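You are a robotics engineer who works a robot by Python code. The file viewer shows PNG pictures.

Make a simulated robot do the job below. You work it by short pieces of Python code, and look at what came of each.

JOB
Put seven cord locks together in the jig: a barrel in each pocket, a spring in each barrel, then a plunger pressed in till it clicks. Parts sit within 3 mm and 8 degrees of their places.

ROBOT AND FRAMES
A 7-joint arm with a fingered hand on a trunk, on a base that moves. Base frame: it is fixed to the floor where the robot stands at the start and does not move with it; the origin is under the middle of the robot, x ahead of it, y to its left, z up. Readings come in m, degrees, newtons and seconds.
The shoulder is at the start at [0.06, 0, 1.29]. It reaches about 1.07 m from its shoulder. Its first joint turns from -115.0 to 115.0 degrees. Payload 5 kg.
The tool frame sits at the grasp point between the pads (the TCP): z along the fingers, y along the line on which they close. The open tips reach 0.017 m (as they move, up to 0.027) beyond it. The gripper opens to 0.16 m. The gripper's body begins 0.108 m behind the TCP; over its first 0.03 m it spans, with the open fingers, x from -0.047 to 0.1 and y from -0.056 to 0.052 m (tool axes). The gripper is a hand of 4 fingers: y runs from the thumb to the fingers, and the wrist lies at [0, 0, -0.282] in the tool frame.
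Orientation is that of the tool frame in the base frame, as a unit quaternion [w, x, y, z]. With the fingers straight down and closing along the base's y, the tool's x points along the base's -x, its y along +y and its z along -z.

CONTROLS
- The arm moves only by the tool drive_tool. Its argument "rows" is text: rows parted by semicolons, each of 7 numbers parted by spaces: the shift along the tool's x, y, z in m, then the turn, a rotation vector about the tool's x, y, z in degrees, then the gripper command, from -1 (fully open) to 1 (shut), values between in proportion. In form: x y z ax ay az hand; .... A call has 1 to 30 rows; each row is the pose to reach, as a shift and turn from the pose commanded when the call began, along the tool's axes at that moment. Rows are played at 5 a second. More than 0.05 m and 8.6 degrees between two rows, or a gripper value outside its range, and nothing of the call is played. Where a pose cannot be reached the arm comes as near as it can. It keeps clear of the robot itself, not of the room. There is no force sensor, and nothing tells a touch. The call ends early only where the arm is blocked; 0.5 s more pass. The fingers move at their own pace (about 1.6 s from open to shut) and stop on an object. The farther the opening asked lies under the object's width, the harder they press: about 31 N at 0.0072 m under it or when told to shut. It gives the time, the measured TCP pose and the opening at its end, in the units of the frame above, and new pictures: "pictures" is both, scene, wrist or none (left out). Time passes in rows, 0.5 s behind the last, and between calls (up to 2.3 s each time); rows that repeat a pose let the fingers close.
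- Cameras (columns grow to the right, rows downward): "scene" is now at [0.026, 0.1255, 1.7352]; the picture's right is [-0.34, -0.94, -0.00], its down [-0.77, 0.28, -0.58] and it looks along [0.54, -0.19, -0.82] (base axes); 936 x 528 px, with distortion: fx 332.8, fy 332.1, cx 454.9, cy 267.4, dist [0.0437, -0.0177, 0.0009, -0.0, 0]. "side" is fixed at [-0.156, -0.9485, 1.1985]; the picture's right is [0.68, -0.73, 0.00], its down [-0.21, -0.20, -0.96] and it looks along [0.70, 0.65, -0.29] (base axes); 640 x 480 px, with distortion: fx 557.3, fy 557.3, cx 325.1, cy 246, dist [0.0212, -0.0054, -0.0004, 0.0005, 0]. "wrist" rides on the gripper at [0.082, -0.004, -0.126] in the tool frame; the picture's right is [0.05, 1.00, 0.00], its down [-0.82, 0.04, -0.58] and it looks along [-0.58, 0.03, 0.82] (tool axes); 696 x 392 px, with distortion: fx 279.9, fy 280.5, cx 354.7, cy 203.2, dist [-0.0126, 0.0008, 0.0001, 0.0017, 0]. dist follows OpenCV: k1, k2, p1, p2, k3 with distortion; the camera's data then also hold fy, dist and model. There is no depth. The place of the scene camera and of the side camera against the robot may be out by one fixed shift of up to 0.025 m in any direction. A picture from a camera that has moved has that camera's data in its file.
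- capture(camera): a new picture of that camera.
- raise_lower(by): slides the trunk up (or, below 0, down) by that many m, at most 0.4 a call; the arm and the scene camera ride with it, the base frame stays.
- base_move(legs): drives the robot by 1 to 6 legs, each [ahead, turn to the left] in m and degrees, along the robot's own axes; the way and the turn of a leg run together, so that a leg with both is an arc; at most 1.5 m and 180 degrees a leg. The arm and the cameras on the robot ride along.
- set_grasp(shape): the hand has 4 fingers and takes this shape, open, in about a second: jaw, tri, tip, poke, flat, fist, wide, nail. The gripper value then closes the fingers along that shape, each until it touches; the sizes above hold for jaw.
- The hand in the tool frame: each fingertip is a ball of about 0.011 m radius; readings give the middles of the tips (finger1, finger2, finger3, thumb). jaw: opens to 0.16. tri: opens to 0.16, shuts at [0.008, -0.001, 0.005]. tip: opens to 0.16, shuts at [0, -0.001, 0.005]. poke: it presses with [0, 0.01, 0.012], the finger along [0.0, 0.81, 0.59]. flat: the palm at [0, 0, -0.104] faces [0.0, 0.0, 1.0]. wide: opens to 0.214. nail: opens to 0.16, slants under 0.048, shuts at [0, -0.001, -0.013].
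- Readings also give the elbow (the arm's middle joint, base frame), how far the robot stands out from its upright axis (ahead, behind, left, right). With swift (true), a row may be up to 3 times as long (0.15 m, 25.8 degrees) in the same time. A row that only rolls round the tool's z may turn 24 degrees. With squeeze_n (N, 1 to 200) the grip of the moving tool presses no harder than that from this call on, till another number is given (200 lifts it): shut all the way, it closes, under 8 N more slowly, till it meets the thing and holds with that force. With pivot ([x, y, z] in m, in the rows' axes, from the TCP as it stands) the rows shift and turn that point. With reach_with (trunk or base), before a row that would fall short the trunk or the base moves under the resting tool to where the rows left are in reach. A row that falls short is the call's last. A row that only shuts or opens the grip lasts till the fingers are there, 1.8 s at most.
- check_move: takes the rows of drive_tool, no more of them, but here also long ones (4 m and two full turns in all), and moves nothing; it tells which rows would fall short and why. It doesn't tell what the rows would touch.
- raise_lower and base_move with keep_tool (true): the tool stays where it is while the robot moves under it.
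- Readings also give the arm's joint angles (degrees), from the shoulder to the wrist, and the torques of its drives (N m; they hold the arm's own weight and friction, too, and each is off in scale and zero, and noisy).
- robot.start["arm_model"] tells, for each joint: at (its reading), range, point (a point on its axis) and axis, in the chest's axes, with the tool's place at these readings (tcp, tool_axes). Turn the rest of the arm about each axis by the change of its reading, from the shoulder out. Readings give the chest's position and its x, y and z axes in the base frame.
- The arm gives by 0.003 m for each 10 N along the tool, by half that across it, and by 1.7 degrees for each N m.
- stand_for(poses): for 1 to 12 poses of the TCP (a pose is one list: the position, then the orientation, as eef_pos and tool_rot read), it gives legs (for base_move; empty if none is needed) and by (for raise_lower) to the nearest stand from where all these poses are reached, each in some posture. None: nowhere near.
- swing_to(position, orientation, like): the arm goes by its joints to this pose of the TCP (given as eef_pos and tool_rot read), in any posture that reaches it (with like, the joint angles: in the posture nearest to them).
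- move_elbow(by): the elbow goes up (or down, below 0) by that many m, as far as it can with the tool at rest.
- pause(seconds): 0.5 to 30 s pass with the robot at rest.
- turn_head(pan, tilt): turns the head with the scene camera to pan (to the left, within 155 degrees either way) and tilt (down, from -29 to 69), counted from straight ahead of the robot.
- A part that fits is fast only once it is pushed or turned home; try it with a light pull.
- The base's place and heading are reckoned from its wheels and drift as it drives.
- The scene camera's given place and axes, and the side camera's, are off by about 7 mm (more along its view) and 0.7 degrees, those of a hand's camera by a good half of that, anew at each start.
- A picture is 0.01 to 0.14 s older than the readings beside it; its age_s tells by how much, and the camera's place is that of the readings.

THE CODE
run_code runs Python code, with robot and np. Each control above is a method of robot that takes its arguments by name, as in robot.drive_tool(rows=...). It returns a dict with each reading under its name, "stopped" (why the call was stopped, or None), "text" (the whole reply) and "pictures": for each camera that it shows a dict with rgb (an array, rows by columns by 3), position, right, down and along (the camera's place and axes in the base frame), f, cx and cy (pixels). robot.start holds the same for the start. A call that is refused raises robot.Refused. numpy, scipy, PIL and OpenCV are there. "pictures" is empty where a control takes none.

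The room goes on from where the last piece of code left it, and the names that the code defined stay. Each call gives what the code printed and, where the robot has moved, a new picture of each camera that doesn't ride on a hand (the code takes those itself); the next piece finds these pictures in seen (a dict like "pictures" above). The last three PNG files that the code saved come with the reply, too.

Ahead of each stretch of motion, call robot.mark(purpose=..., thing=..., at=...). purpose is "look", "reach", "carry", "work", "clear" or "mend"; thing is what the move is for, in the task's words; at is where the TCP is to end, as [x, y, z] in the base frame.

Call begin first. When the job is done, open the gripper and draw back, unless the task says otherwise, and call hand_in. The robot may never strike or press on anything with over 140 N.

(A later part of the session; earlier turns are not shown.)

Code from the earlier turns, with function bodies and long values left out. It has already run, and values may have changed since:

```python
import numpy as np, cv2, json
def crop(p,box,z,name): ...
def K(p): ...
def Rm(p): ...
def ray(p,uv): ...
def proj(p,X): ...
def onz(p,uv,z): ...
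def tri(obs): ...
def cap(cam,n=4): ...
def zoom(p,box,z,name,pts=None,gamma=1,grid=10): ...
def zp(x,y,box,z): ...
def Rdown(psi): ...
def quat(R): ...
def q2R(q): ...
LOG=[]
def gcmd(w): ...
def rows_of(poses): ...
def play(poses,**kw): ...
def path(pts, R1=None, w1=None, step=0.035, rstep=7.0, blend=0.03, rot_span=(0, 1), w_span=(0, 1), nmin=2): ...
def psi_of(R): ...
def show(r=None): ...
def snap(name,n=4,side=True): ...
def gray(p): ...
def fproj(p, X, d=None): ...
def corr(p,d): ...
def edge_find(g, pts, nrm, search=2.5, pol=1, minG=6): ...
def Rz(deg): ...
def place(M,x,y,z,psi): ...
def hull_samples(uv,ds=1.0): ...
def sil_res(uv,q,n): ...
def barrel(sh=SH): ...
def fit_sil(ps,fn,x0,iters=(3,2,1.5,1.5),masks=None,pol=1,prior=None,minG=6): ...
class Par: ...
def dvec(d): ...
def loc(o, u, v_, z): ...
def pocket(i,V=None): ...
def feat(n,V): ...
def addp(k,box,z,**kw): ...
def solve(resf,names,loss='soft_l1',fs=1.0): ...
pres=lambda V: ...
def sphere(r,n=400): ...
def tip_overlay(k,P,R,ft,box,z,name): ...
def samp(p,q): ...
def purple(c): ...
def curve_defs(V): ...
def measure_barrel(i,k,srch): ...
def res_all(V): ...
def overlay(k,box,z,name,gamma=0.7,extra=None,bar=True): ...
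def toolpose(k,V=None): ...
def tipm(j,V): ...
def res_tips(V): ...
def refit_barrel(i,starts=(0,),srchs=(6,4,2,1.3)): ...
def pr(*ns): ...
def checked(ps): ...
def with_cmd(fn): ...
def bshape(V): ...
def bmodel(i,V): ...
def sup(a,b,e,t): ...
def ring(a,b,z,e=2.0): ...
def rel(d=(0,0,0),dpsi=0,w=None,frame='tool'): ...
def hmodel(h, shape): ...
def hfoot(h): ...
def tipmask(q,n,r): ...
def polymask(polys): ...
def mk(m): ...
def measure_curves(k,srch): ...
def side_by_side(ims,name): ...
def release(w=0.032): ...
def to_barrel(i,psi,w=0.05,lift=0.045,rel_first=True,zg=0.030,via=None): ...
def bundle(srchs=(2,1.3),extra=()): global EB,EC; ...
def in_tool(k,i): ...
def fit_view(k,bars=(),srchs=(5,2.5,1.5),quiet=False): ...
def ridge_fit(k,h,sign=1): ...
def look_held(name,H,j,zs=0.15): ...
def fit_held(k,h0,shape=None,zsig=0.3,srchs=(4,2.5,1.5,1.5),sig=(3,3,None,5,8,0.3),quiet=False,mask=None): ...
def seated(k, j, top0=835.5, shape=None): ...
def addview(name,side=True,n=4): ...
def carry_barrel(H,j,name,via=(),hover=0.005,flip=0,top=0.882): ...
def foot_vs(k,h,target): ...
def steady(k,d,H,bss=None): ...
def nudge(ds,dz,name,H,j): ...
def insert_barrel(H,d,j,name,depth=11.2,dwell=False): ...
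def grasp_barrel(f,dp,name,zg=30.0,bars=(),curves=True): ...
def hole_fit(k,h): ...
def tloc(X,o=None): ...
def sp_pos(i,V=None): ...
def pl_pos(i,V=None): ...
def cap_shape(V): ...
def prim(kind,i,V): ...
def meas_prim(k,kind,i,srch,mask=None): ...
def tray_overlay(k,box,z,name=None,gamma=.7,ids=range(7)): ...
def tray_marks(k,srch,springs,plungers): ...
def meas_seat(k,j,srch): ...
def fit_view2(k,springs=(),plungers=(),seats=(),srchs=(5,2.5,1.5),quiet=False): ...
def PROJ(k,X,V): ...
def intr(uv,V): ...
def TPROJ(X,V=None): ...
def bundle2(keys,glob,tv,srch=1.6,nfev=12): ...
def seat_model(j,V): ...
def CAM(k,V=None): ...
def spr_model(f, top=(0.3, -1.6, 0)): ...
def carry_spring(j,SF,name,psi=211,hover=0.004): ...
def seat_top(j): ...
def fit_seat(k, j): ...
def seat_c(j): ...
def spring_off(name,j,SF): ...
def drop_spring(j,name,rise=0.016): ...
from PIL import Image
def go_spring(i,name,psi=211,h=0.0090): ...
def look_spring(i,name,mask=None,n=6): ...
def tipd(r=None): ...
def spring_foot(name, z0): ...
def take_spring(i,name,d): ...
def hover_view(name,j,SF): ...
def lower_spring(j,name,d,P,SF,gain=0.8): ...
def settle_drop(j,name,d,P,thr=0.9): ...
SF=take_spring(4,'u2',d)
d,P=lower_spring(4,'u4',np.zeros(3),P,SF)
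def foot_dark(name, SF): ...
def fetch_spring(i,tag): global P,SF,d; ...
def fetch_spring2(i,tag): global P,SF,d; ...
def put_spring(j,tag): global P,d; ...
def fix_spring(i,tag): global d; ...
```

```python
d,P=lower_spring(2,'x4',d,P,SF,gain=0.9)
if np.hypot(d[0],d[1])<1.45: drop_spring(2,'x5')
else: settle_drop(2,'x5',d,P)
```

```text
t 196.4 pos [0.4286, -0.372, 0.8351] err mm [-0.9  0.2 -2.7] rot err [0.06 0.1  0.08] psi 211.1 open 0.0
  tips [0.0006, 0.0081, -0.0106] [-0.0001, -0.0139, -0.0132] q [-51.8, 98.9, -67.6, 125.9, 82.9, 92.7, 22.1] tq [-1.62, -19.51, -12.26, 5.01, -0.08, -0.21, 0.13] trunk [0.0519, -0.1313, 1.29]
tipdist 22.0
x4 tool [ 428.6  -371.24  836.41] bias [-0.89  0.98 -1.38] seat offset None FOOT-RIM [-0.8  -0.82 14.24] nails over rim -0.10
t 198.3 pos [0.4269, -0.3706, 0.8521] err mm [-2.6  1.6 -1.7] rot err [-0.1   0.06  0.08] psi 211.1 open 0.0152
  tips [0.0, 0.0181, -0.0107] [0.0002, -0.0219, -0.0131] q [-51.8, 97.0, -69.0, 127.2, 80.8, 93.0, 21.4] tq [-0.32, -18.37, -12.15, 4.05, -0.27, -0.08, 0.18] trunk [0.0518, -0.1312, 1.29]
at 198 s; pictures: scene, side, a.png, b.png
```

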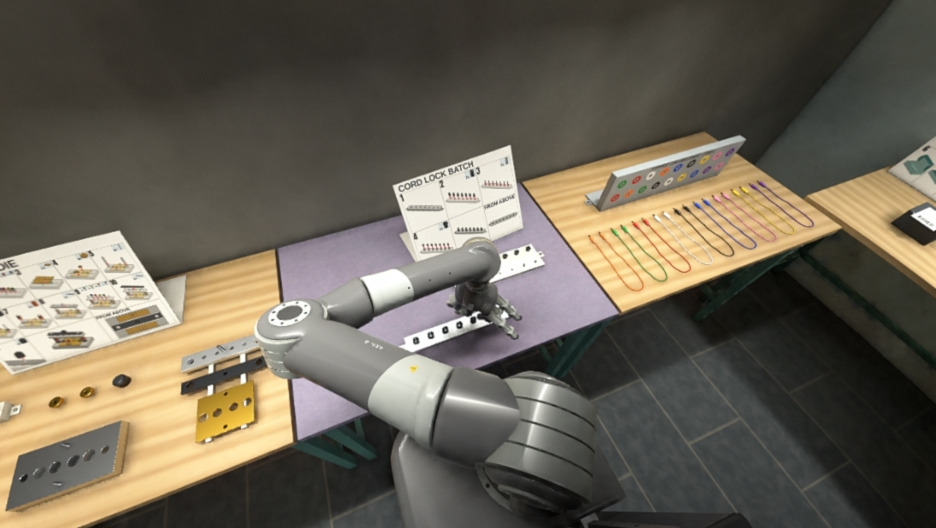

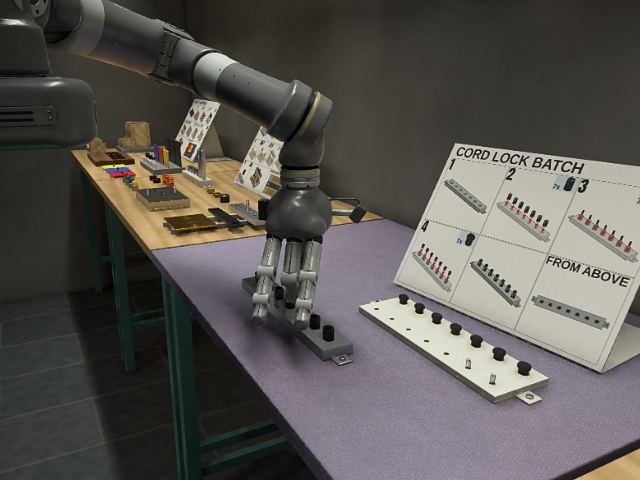

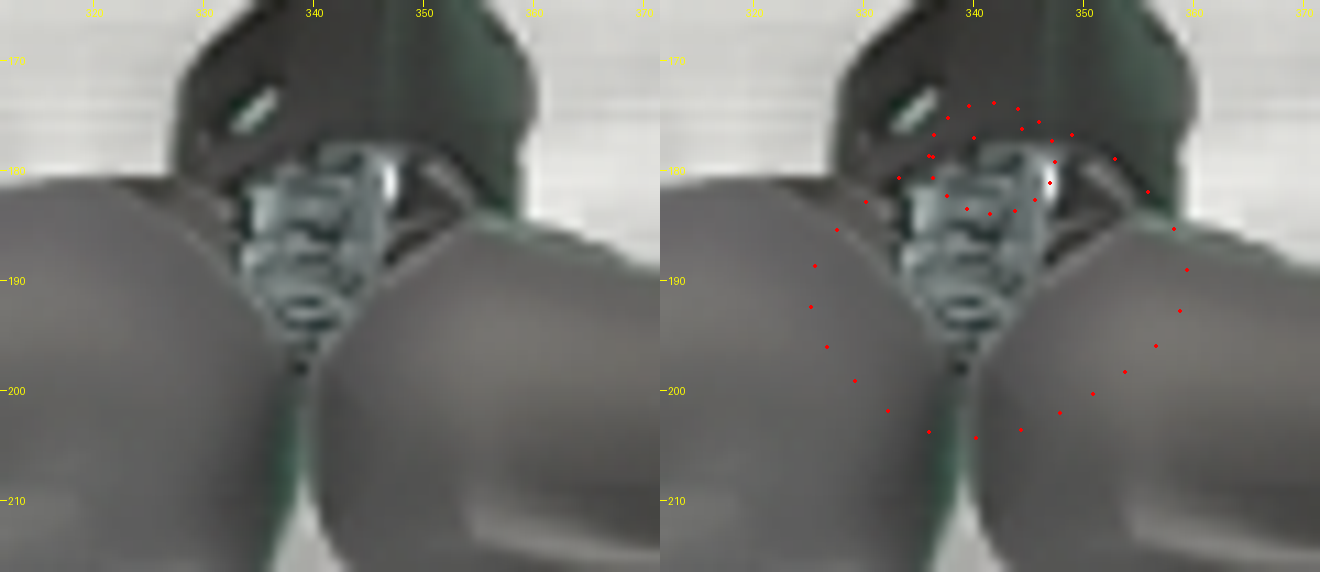

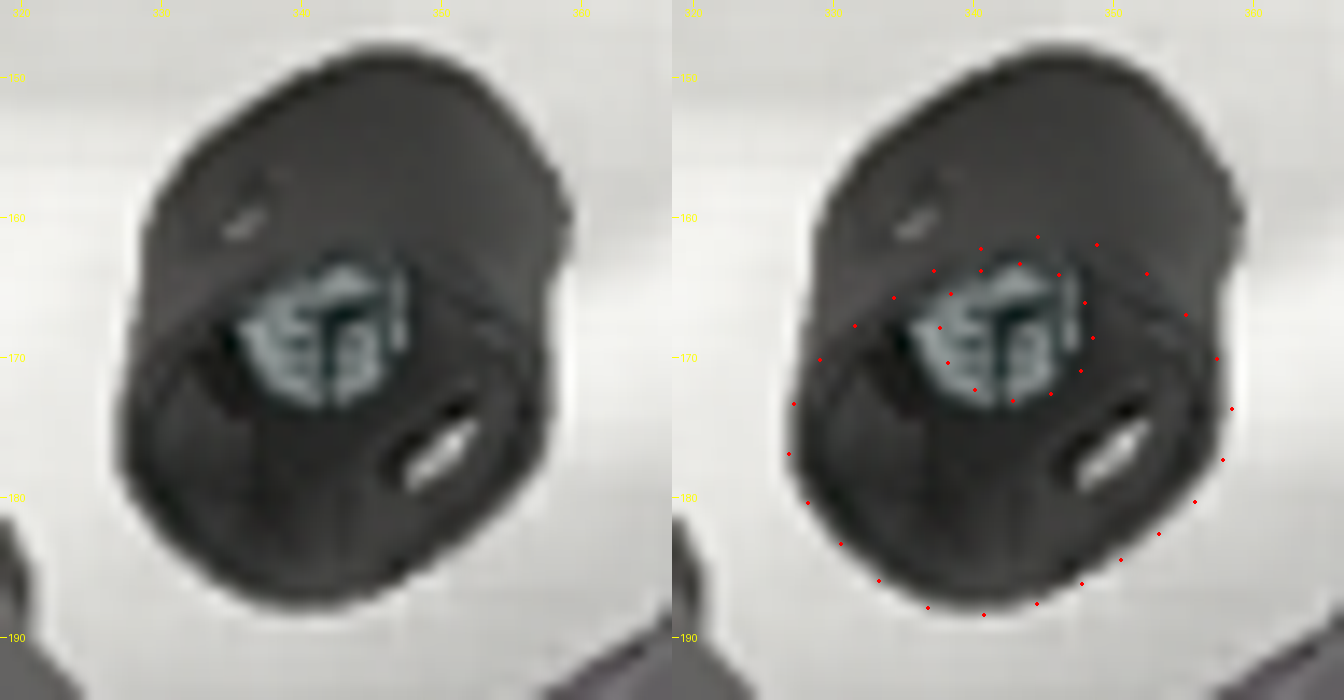

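```python
def fetch_spring2(i,tag):
    global SF,d,P
    F=take_spring(i,tag+'2',d); Image.open('a.png').save('b.png')
    if F is None or abs(F[0])>0.003 or abs(F[1]+0.0013)>0.0018: print('check the hold'); SF=F; return
    SF=np.array([d[0]*0.6e-3,F[1],F[2]])
    carry_spring(i,SF,tag+'3'); SF=foot_dark(tag+'3',SF); print('tipdist %.1f'%tipd(),'foot',(SF*1e3).round(2)); d,P=hover_view(tag+'3',i,SF)
BT=np.array([0.0011,0.0021,0.0005]); BB=np.array([-0.001,0.0005,-0.0015]); fetch_spring(1,'y')
```

```text
rows 16
t 201.7 pos [0.4701, -0.6485, 0.8188] err mm [-0.1  0.2 -1.8] rot err [0.06 0.1  0.08] psi 211.1 open 0.0152
  tips [0.0, 0.0181, -0.0107] [0.0002, -0.0219, -0.0131] q [-9.8, 103.9, -79.7, 81.4, 74.5, 93.2, 25.8] tq [-1.44, -30.14, -13.75, 3.34, -0.03, -0.27, -0.06] trunk [0.0527, -0.1315, 1.2907]
y1 tool [ 471.65 -647.24  819.89] +- [0.05 0.08 0.04] bias [ 1.42  1.49 -0.7 ] [-0.06  0.08  0.06] rms 0.46 [('Jab', 8), ('Jbd', 15), ('Tab', 39), ('Tbd', 82), ('Tdc', 10), ('Tca', 41)] [('sh0', 18), ('pc0', 73), ('pc1', 70), ('pc2', 60), ('pc3', 25), ('pc4', 33), ('pc5', 42), ('pc6', 43)] []
hole in tool [-0.68 -1.45  7.79]
needs a correction
at 202 s; pictures: scene, side, a.png, c.png
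```

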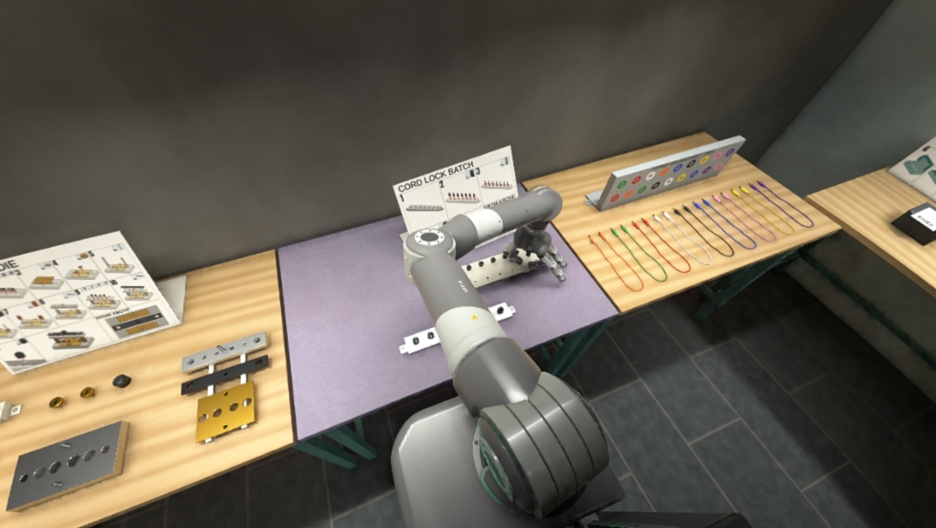

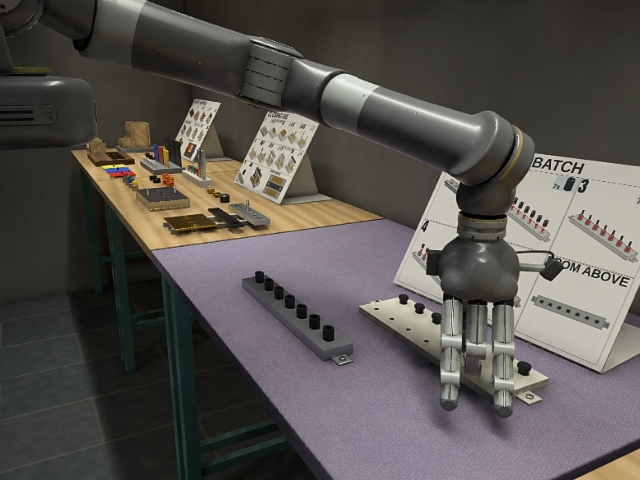

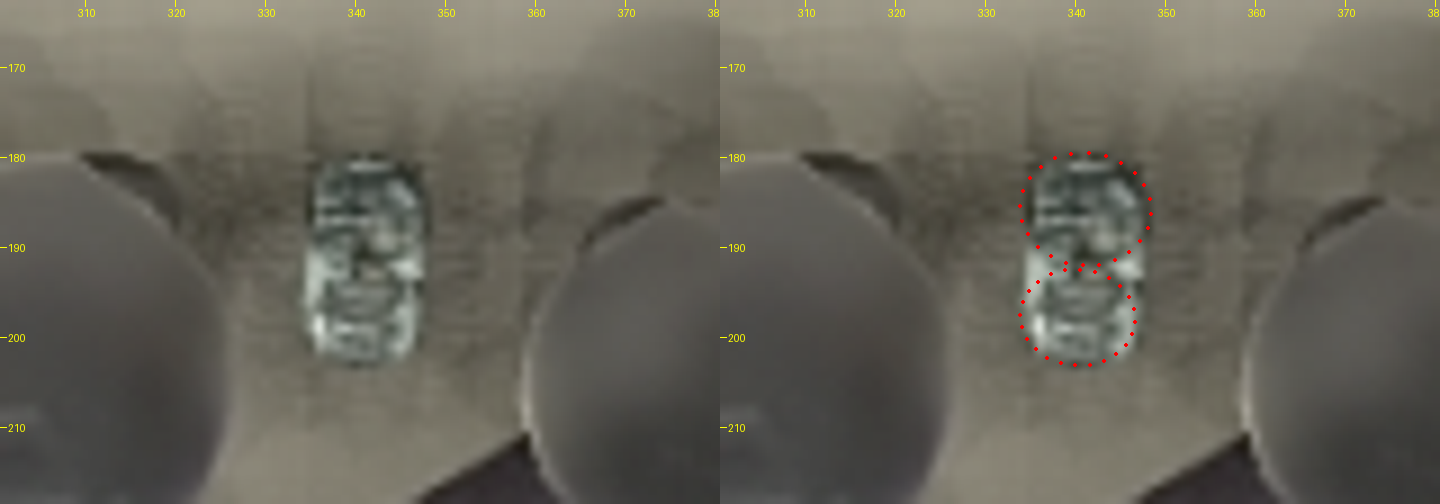

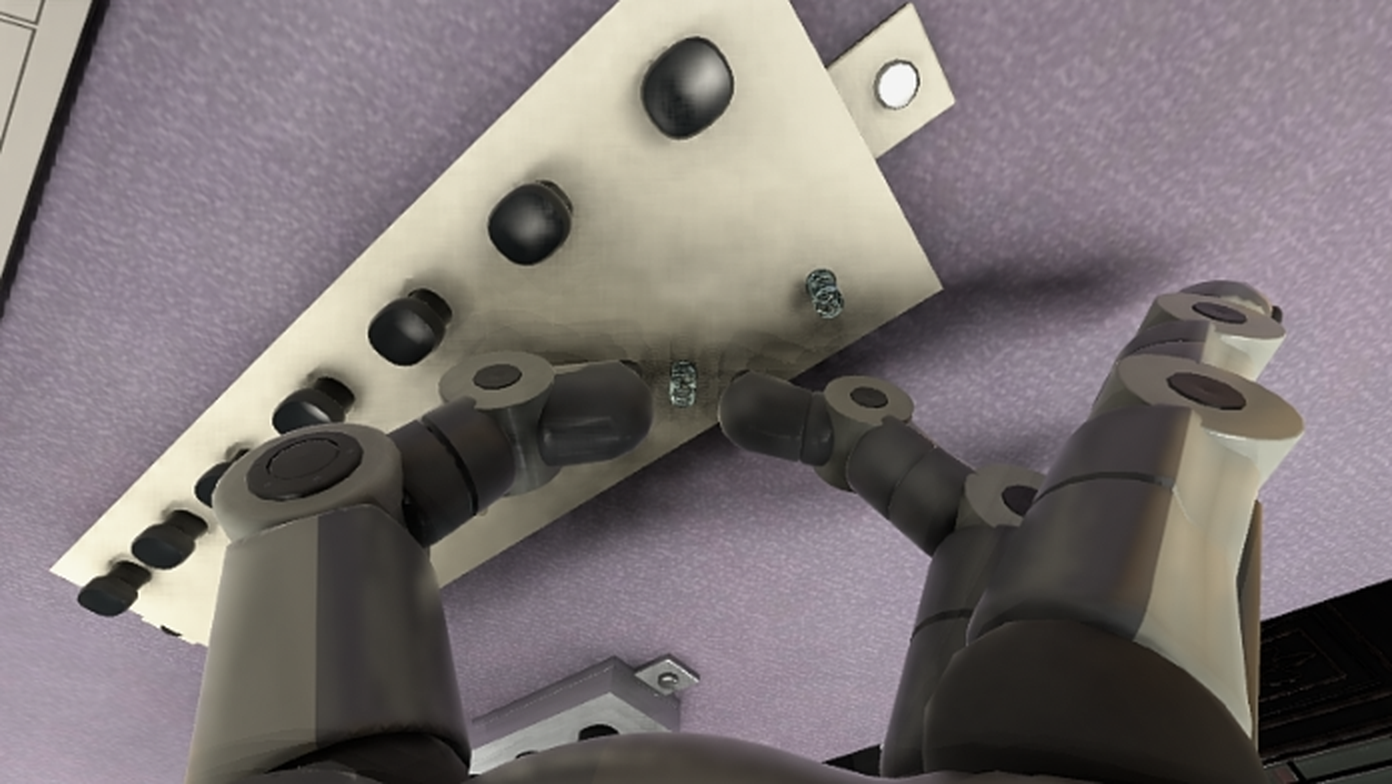

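```python
fix_spring(1,'y')
```

```text
y1b tool [ 470.83 -646.71  820.91] +- [0.05 0.08 0.04] bias [ 0.84  1.68 -0.99] [-0.11  0.07  0.01] rms 0.46 [('Jab', 9), ('Jbd', 15), ('Tab', 38), ('Tbd', 81), ('Tdc', 10), ('Tca', 32)] [('sh0', 17), ('pc0', 73), ('pc1', 70), ('pc2', 61), ('pc3', 27), ('pc4', 31), ('pc5', 46), ('pc6', 43)] []
hole in tool [ 0.18 -1.89  8.81]
tipdist 23.6 [0.0001, 0.0095, -0.0112] [0.0007, -0.0141, -0.0131]
t 204.7 pos [0.4684, -0.6485, 0.8414] err mm [-1.6 -0.1 -0.5] rot err [-0.1   0.06  0.08] psi 211.1 open 0.0001
  tips [0.0001, 0.0095, -0.0112] [0.0007, -0.0141, -0.0131] q [-10.2, 101.7, -80.0, 83.1, 72.3, 94.2, 24.5] tq [-0.63, -29.9, -13.12, 1.92, -0.27, -0.06, 0.02] trunk [0.0526, -0.1314, 1.2907]
tipdist 23.6
foot [-0.54 -1.72 14.61] top [-0.05 -0.43] n 31
rows 15
t 208.0 pos [0.4128, -0.4149, 0.8537] err mm [-1.2  0.3 -2.4] rot err [-0.1   0.06  0.08] psi 211.1 open 0.0001
  tips [0.0001, 0.0095, -0.0112] [0.0007, -0.0141, -0.0131] q [-44.6, 98.1, -70.4, 124.9, 79.6, 94.4, 16.1] tq [-1.12, -20.01, -12.53, 4.42, -0.05, -0.19, -0.02] trunk [0.052, -0.1316, 1.2909]
tipdist 23.6 foot [ 0.59 -1.56 14.61]
y3 tool [ 413.38 -414.45  854.04] bias [-0.61  0.75 -2.08] seat offset None FOOT-RIM [ 0.43 -0.29 -3.42] nails over rim 17.53
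at 208 s; pictures: scene, side, c.png, b.png, a.png
```

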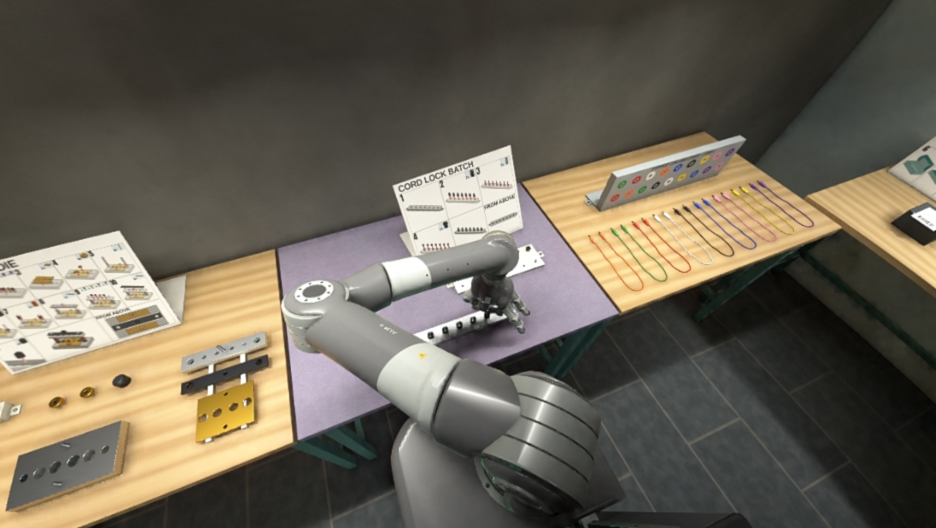

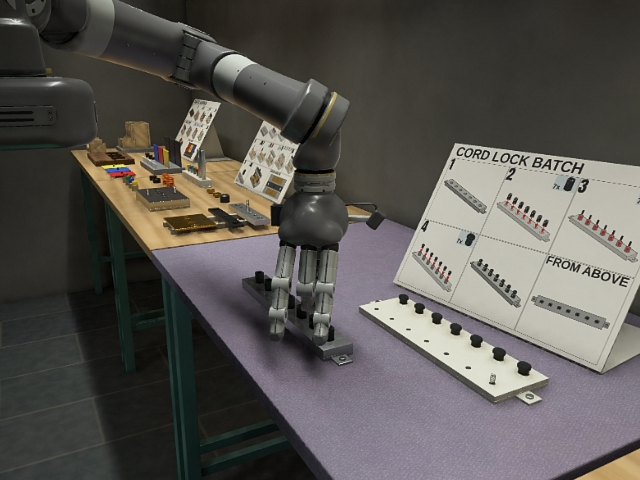

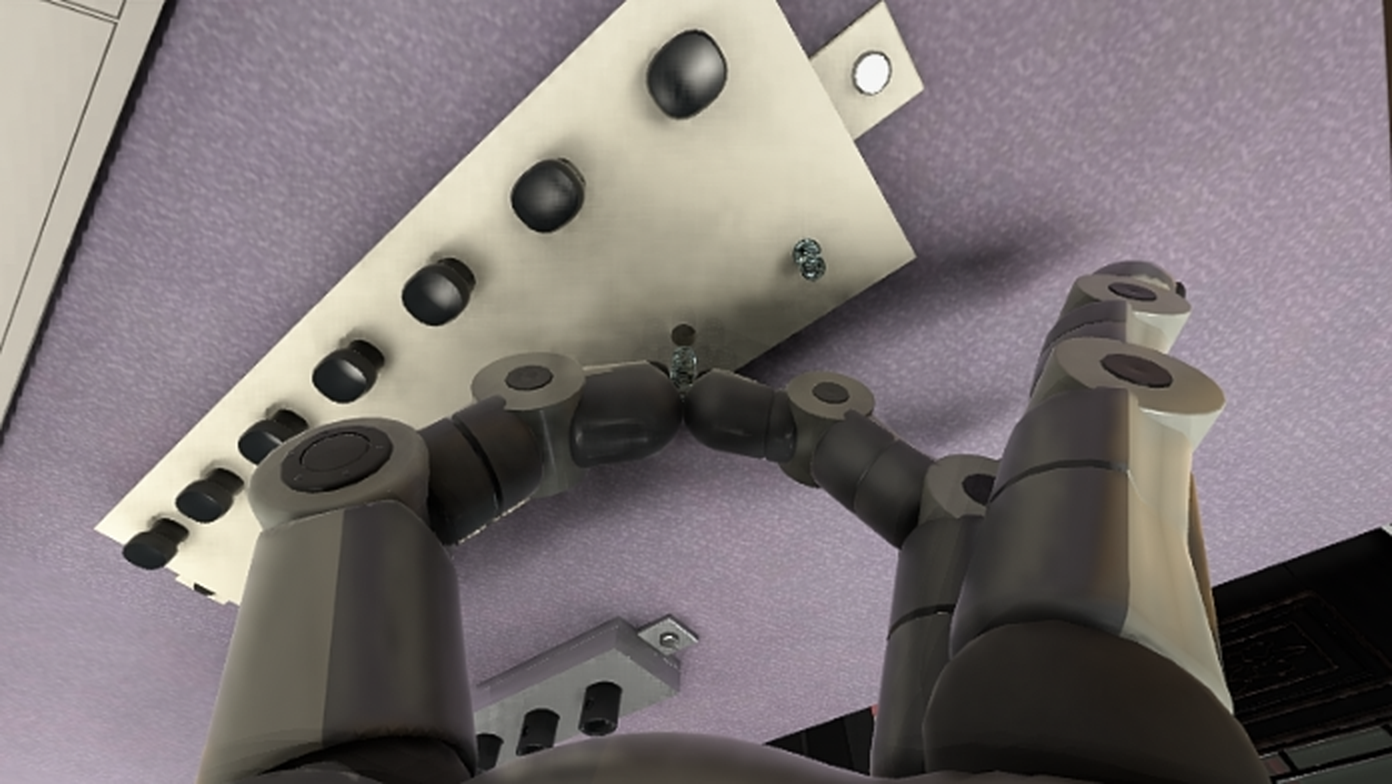

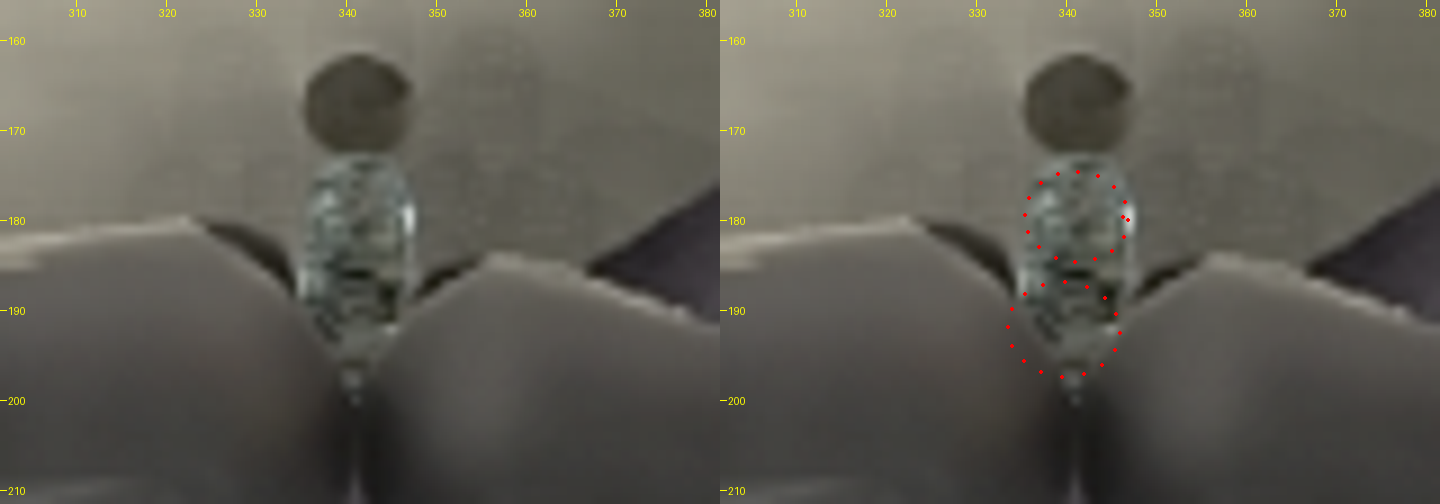

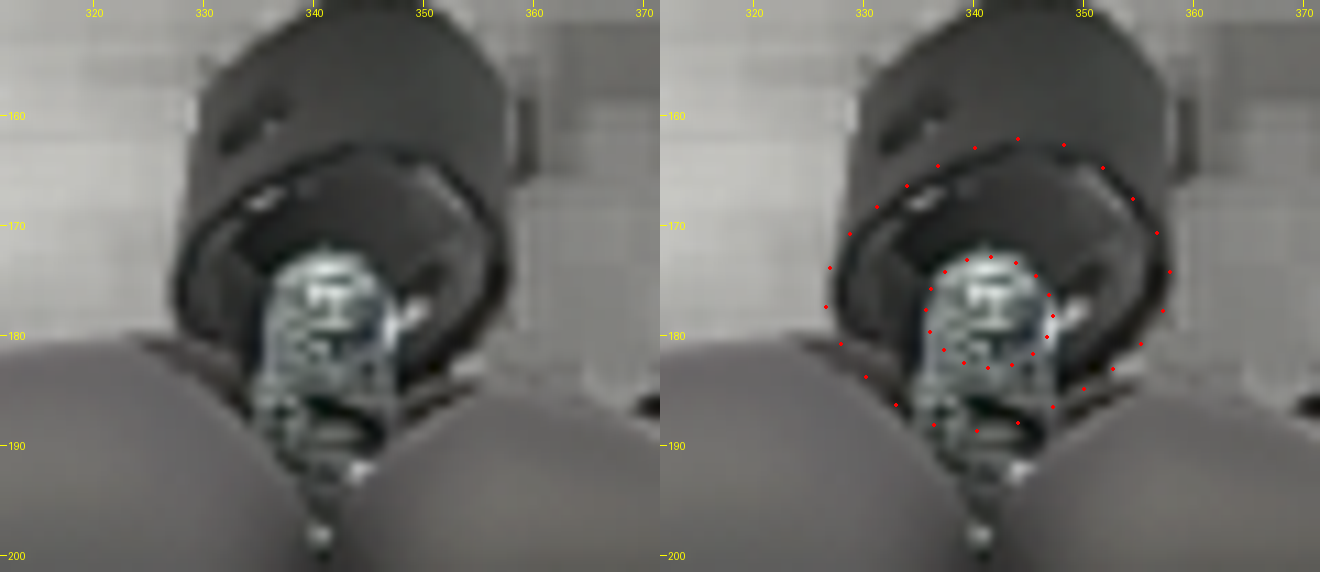

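```python
print([ (r['clock'],r['fingertips'][0],r['fingertips'][2]) for _,_,_,r in LOG[-12::3]])
put_spring(1,'y')
```

```text
[(189.2, [0.0309, 0.1221, -0.0117], [-0.0301, 0.122, -0.0136]), (192.2, [0.0304, 0.1075, -0.0019], [-0.0297, 0.1079, -0.0017]), (198.3, [0.0298, 0.1222, -0.0113], [-0.0296, 0.1245, -0.0152]), (203.5, [0.0309, 0.1186, -0.0095], [-0.0301, 0.1212, -0.0109])]
t 209.3 pos [0.413, -0.4165, 0.8382] err mm [-0.7 -1.5 -1. ] rot err [-0.1   0.06  0.08] psi 211.1 open 0.0001
  tips [0.0001, 0.0095, -0.0112] [0.0007, -0.0141, -0.0131] q [-44.4, 99.5, -69.0, 123.6, 81.8, 93.6, 16.8] tq [-1.0, -19.31, -12.39, 4.43, -0.08, -0.12, 0.08] trunk [0.052, -0.1318, 1.2909]
tipdist 23.6
y4 tool [ 414.08 -415.21  837.88] bias [ 0.42 -0.16 -1.31] seat offset None FOOT-RIM [ 1.47 -0.51 12.75] nails over rim 1.37
y5a tool [ 414.08 -413.64  837.58] bias [ 1.49  0.51 -1.14] seat offset None FOOT-RIM [ 0.13 -1.31 13.04] nails over rim 1.07
t 211.7 pos [0.4137, -0.4143, 0.8512] err mm [ 1.1 -0.2 -3.5] rot err [-0.1   0.06  0.08] psi 211.1 open 0.0157
  tips [-0.0005, 0.0197, -0.0115] [0.0001, -0.0205, -0.0135] q [-44.6, 97.8, -70.1, 124.8, 79.9, 93.8, 16.3] tq [-1.03, -20.23, -12.8, 3.55, -0.18, -0.07, 0.08] trunk [0.052, -0.1318, 1.2908]
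at 212 s; pictures: scene, side, a.png, b.png
```

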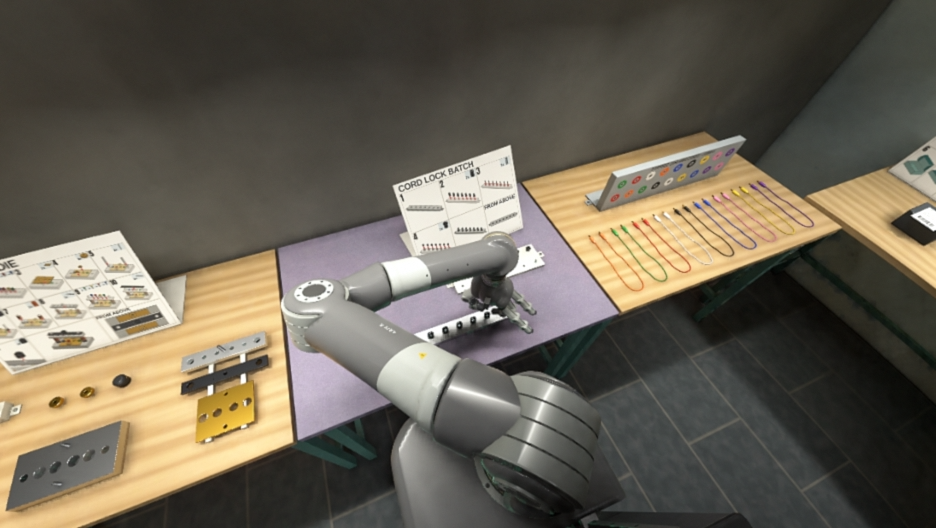

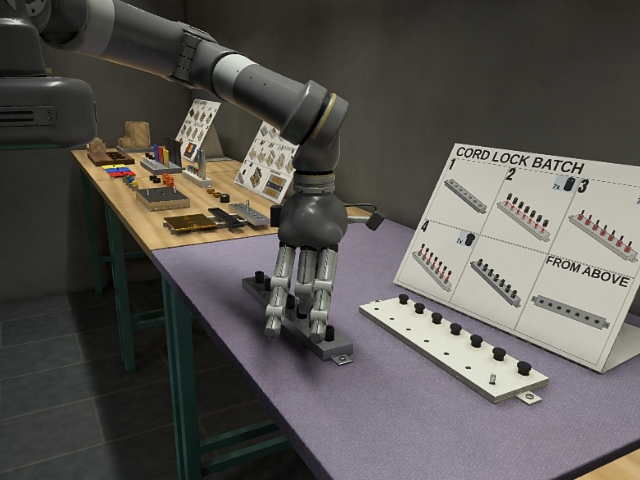

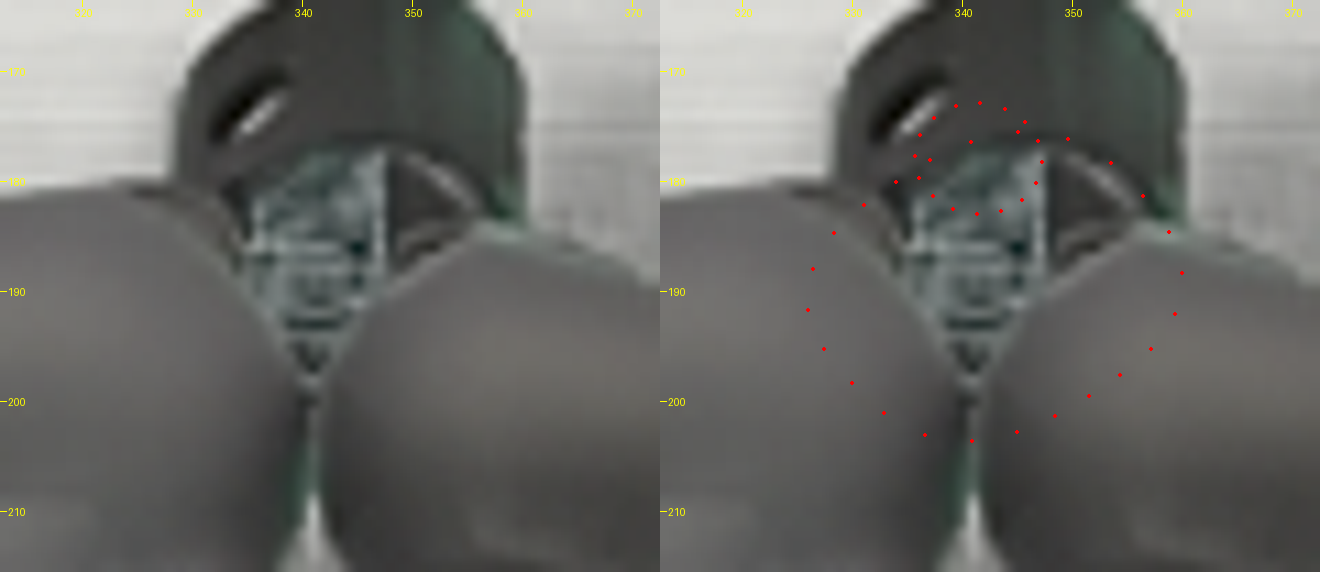

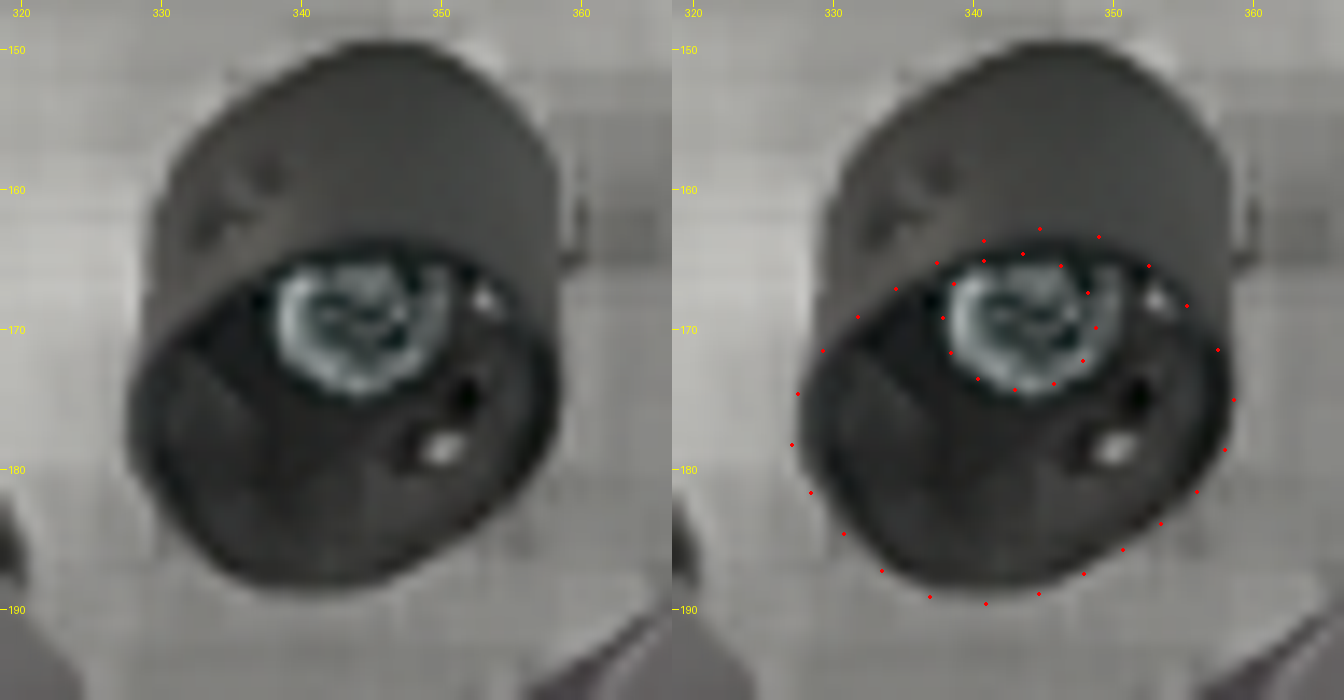

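```python
BT=np.array([0.0013,0.0017,-0.0003]); BB=np.array([-0.0003,0.0004,-0.0017]); fetch_spring(0,'z')
```

```text
rows 16
t 215.3 pos [0.4542, -0.6896, 0.8188] err mm [-0.9  1.1 -2.6] rot err [-0.1   0.06  0.08] psi 211.1 open 0.0158
  tips [-0.0005, 0.0197, -0.0115] [0.0001, -0.0205, -0.0135] q [-3.3, 104.1, -81.3, 75.4, 73.5, 93.6, 25.5] tq [-0.71, -31.76, -13.65, 2.42, -0.11, -0.16, 0.11] trunk [0.0517, -0.1311, 1.289]
z1 tool [ 454.76 -688.07  820.05] +- [0.06 0.1  0.06] bias [-0.36  2.62 -1.34] [-0.08  0.07  0.01] rms 0.41 [('Jab', 3), ('Jbd', 5), ('Tab', 43), ('Tbd', 92), ('Tdc', 19), ('Tca', 17)] [('pc0', 71), ('pc1', 62), ('pc2', 28), ('pc3', 30), ('pc4', 43), ('pc5', 30), ('pc6', 40)] []
hole in tool [ 1.64 -2.36  7.96]
needs a correction
at 215 s; pictures: scene, side, a.png, c.png
```

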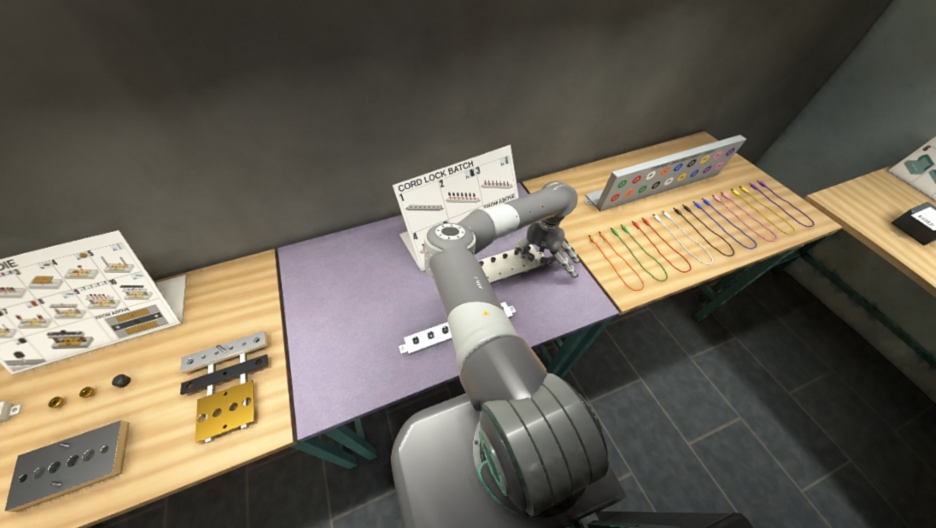

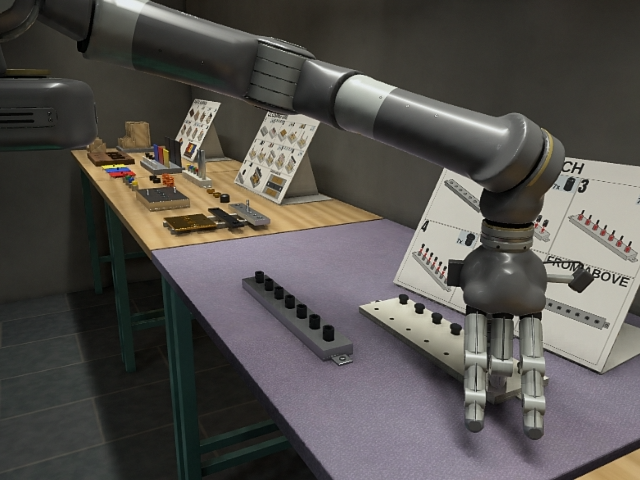

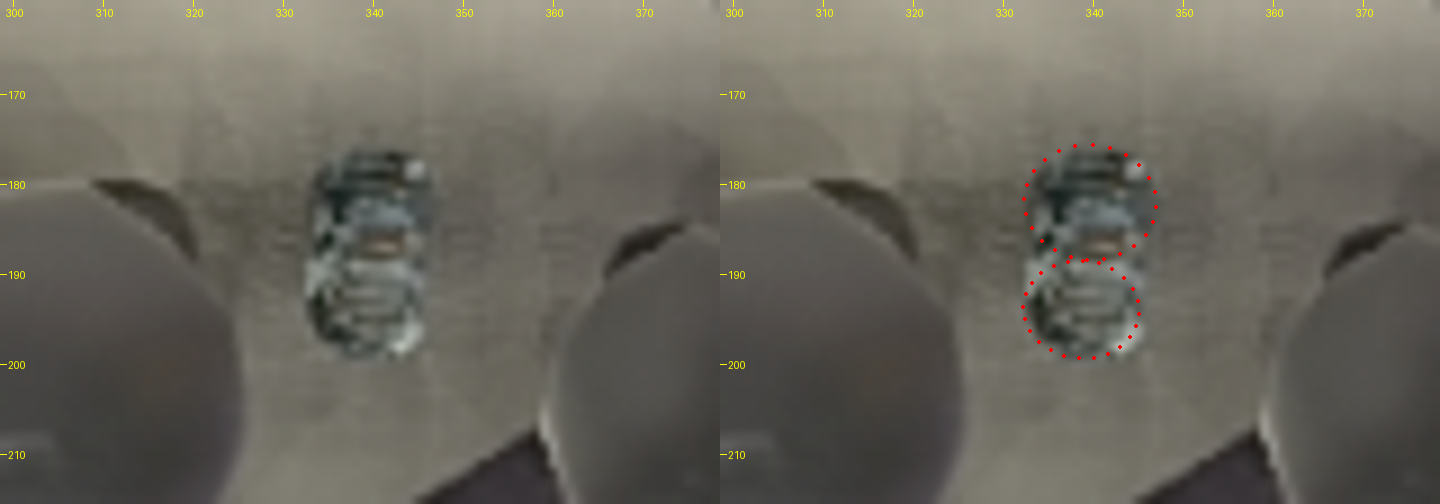

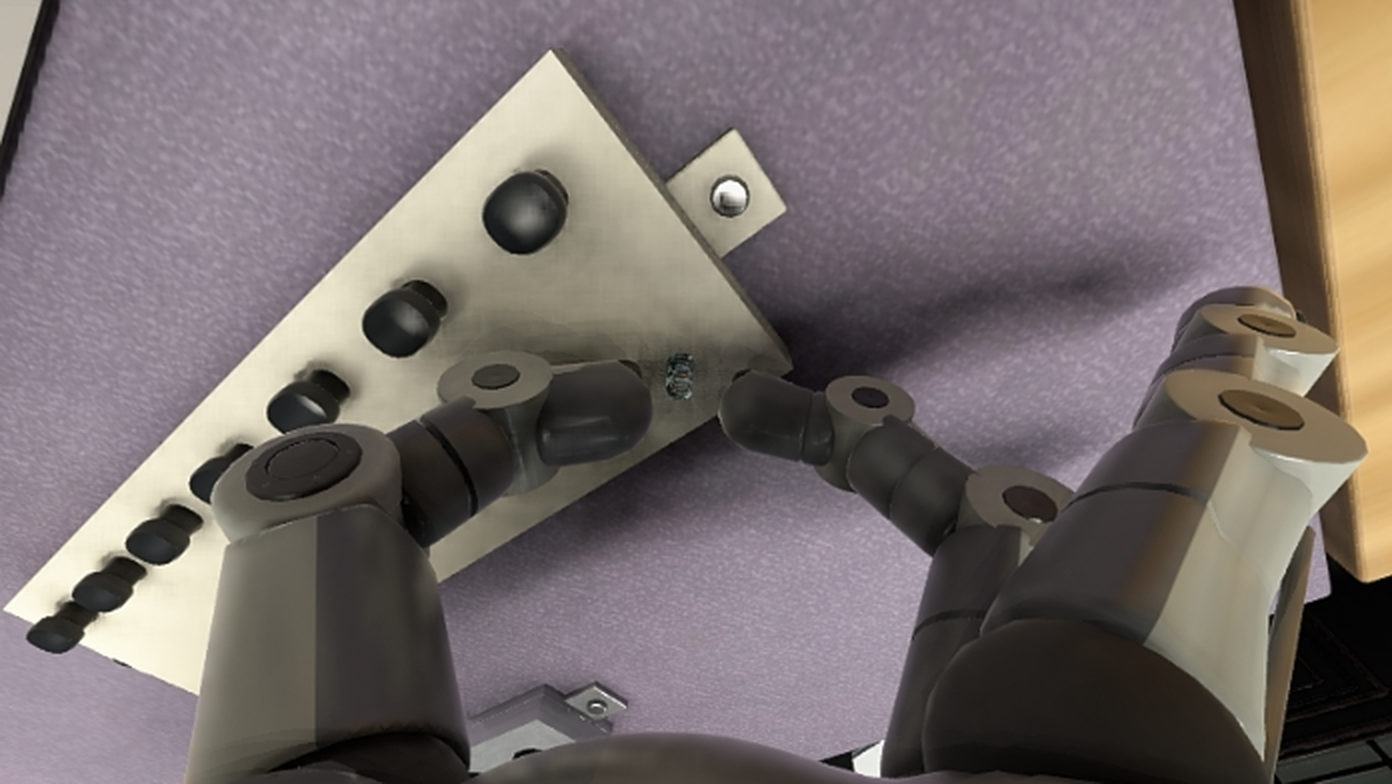

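```python
fix_spring(0,'z')
```

```text
z1b tool [ 457.45 -688.82  821.29] +- [0.06 0.1  0.06] bias [ 1.31  2.39 -1.25] [-0.1   0.05  0.02] rms 0.44 [('Jab', 3), ('Jbd', 6), ('Tab', 41), ('Tbd', 92), ('Tdc', 18), ('Tca', 29)] [('pc0', 68), ('pc1', 60), ('pc2', 24), ('pc3', 26), ('pc4', 45), ('pc5', 31), ('pc6', 40)] []
hole in tool [-0.4  -0.45  9.2 ]
tipdist 22.6 [0.0002, 0.0092, -0.0113] [0.0003, -0.0134, -0.013]
t 218.6 pos [0.4557, -0.6915, 0.8416] err mm [-0.4 -0.3 -0.9] rot err [-0.1   0.06  0.08] psi 211.1 open 0.0001
  tips [0.0008, 0.0095, -0.0105] [0.0003, -0.0134, -0.013] q [-3.5, 101.9, -81.6, 76.4, 71.2, 94.7, 24.6] tq [-0.92, -30.71, -13.4, 1.94, -0.14, -0.07, 0.09] trunk [0.0516, -0.1311, 1.289]
tipdist 22.9
foot [-1.57 -0.8  15.  ] top [-0.48  0.49] n 30
rows 15
t 222.0 pos [0.3986, -0.4565, 0.8553] err mm [-0.7  0.8 -1.4] rot err [-0.1   0.06  0.08] psi 211.1 open 0.0001
  tips [-0.0002, 0.0092, -0.0116] [0.0003, -0.0134, -0.013] q [-37.6, 97.6, -71.7, 122.2, 78.0, 94.4, 12.0] tq [-1.6, -20.93, -12.95, 3.67, -0.16, -0.09, 0.12] trunk [0.052, -0.13, 1.2872]
tipdist 22.6 foot [-0.13 -1.04 15.  ]
z3 tool [ 399.01 -455.12  855.13] bias [-0.33  2.16 -1.57] seat offset None FOOT-RIM [-1.41 -1.1  -4.13] nails over rim 18.62
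at 222 s; pictures: scene, side, c.png, b.png, a.png
```

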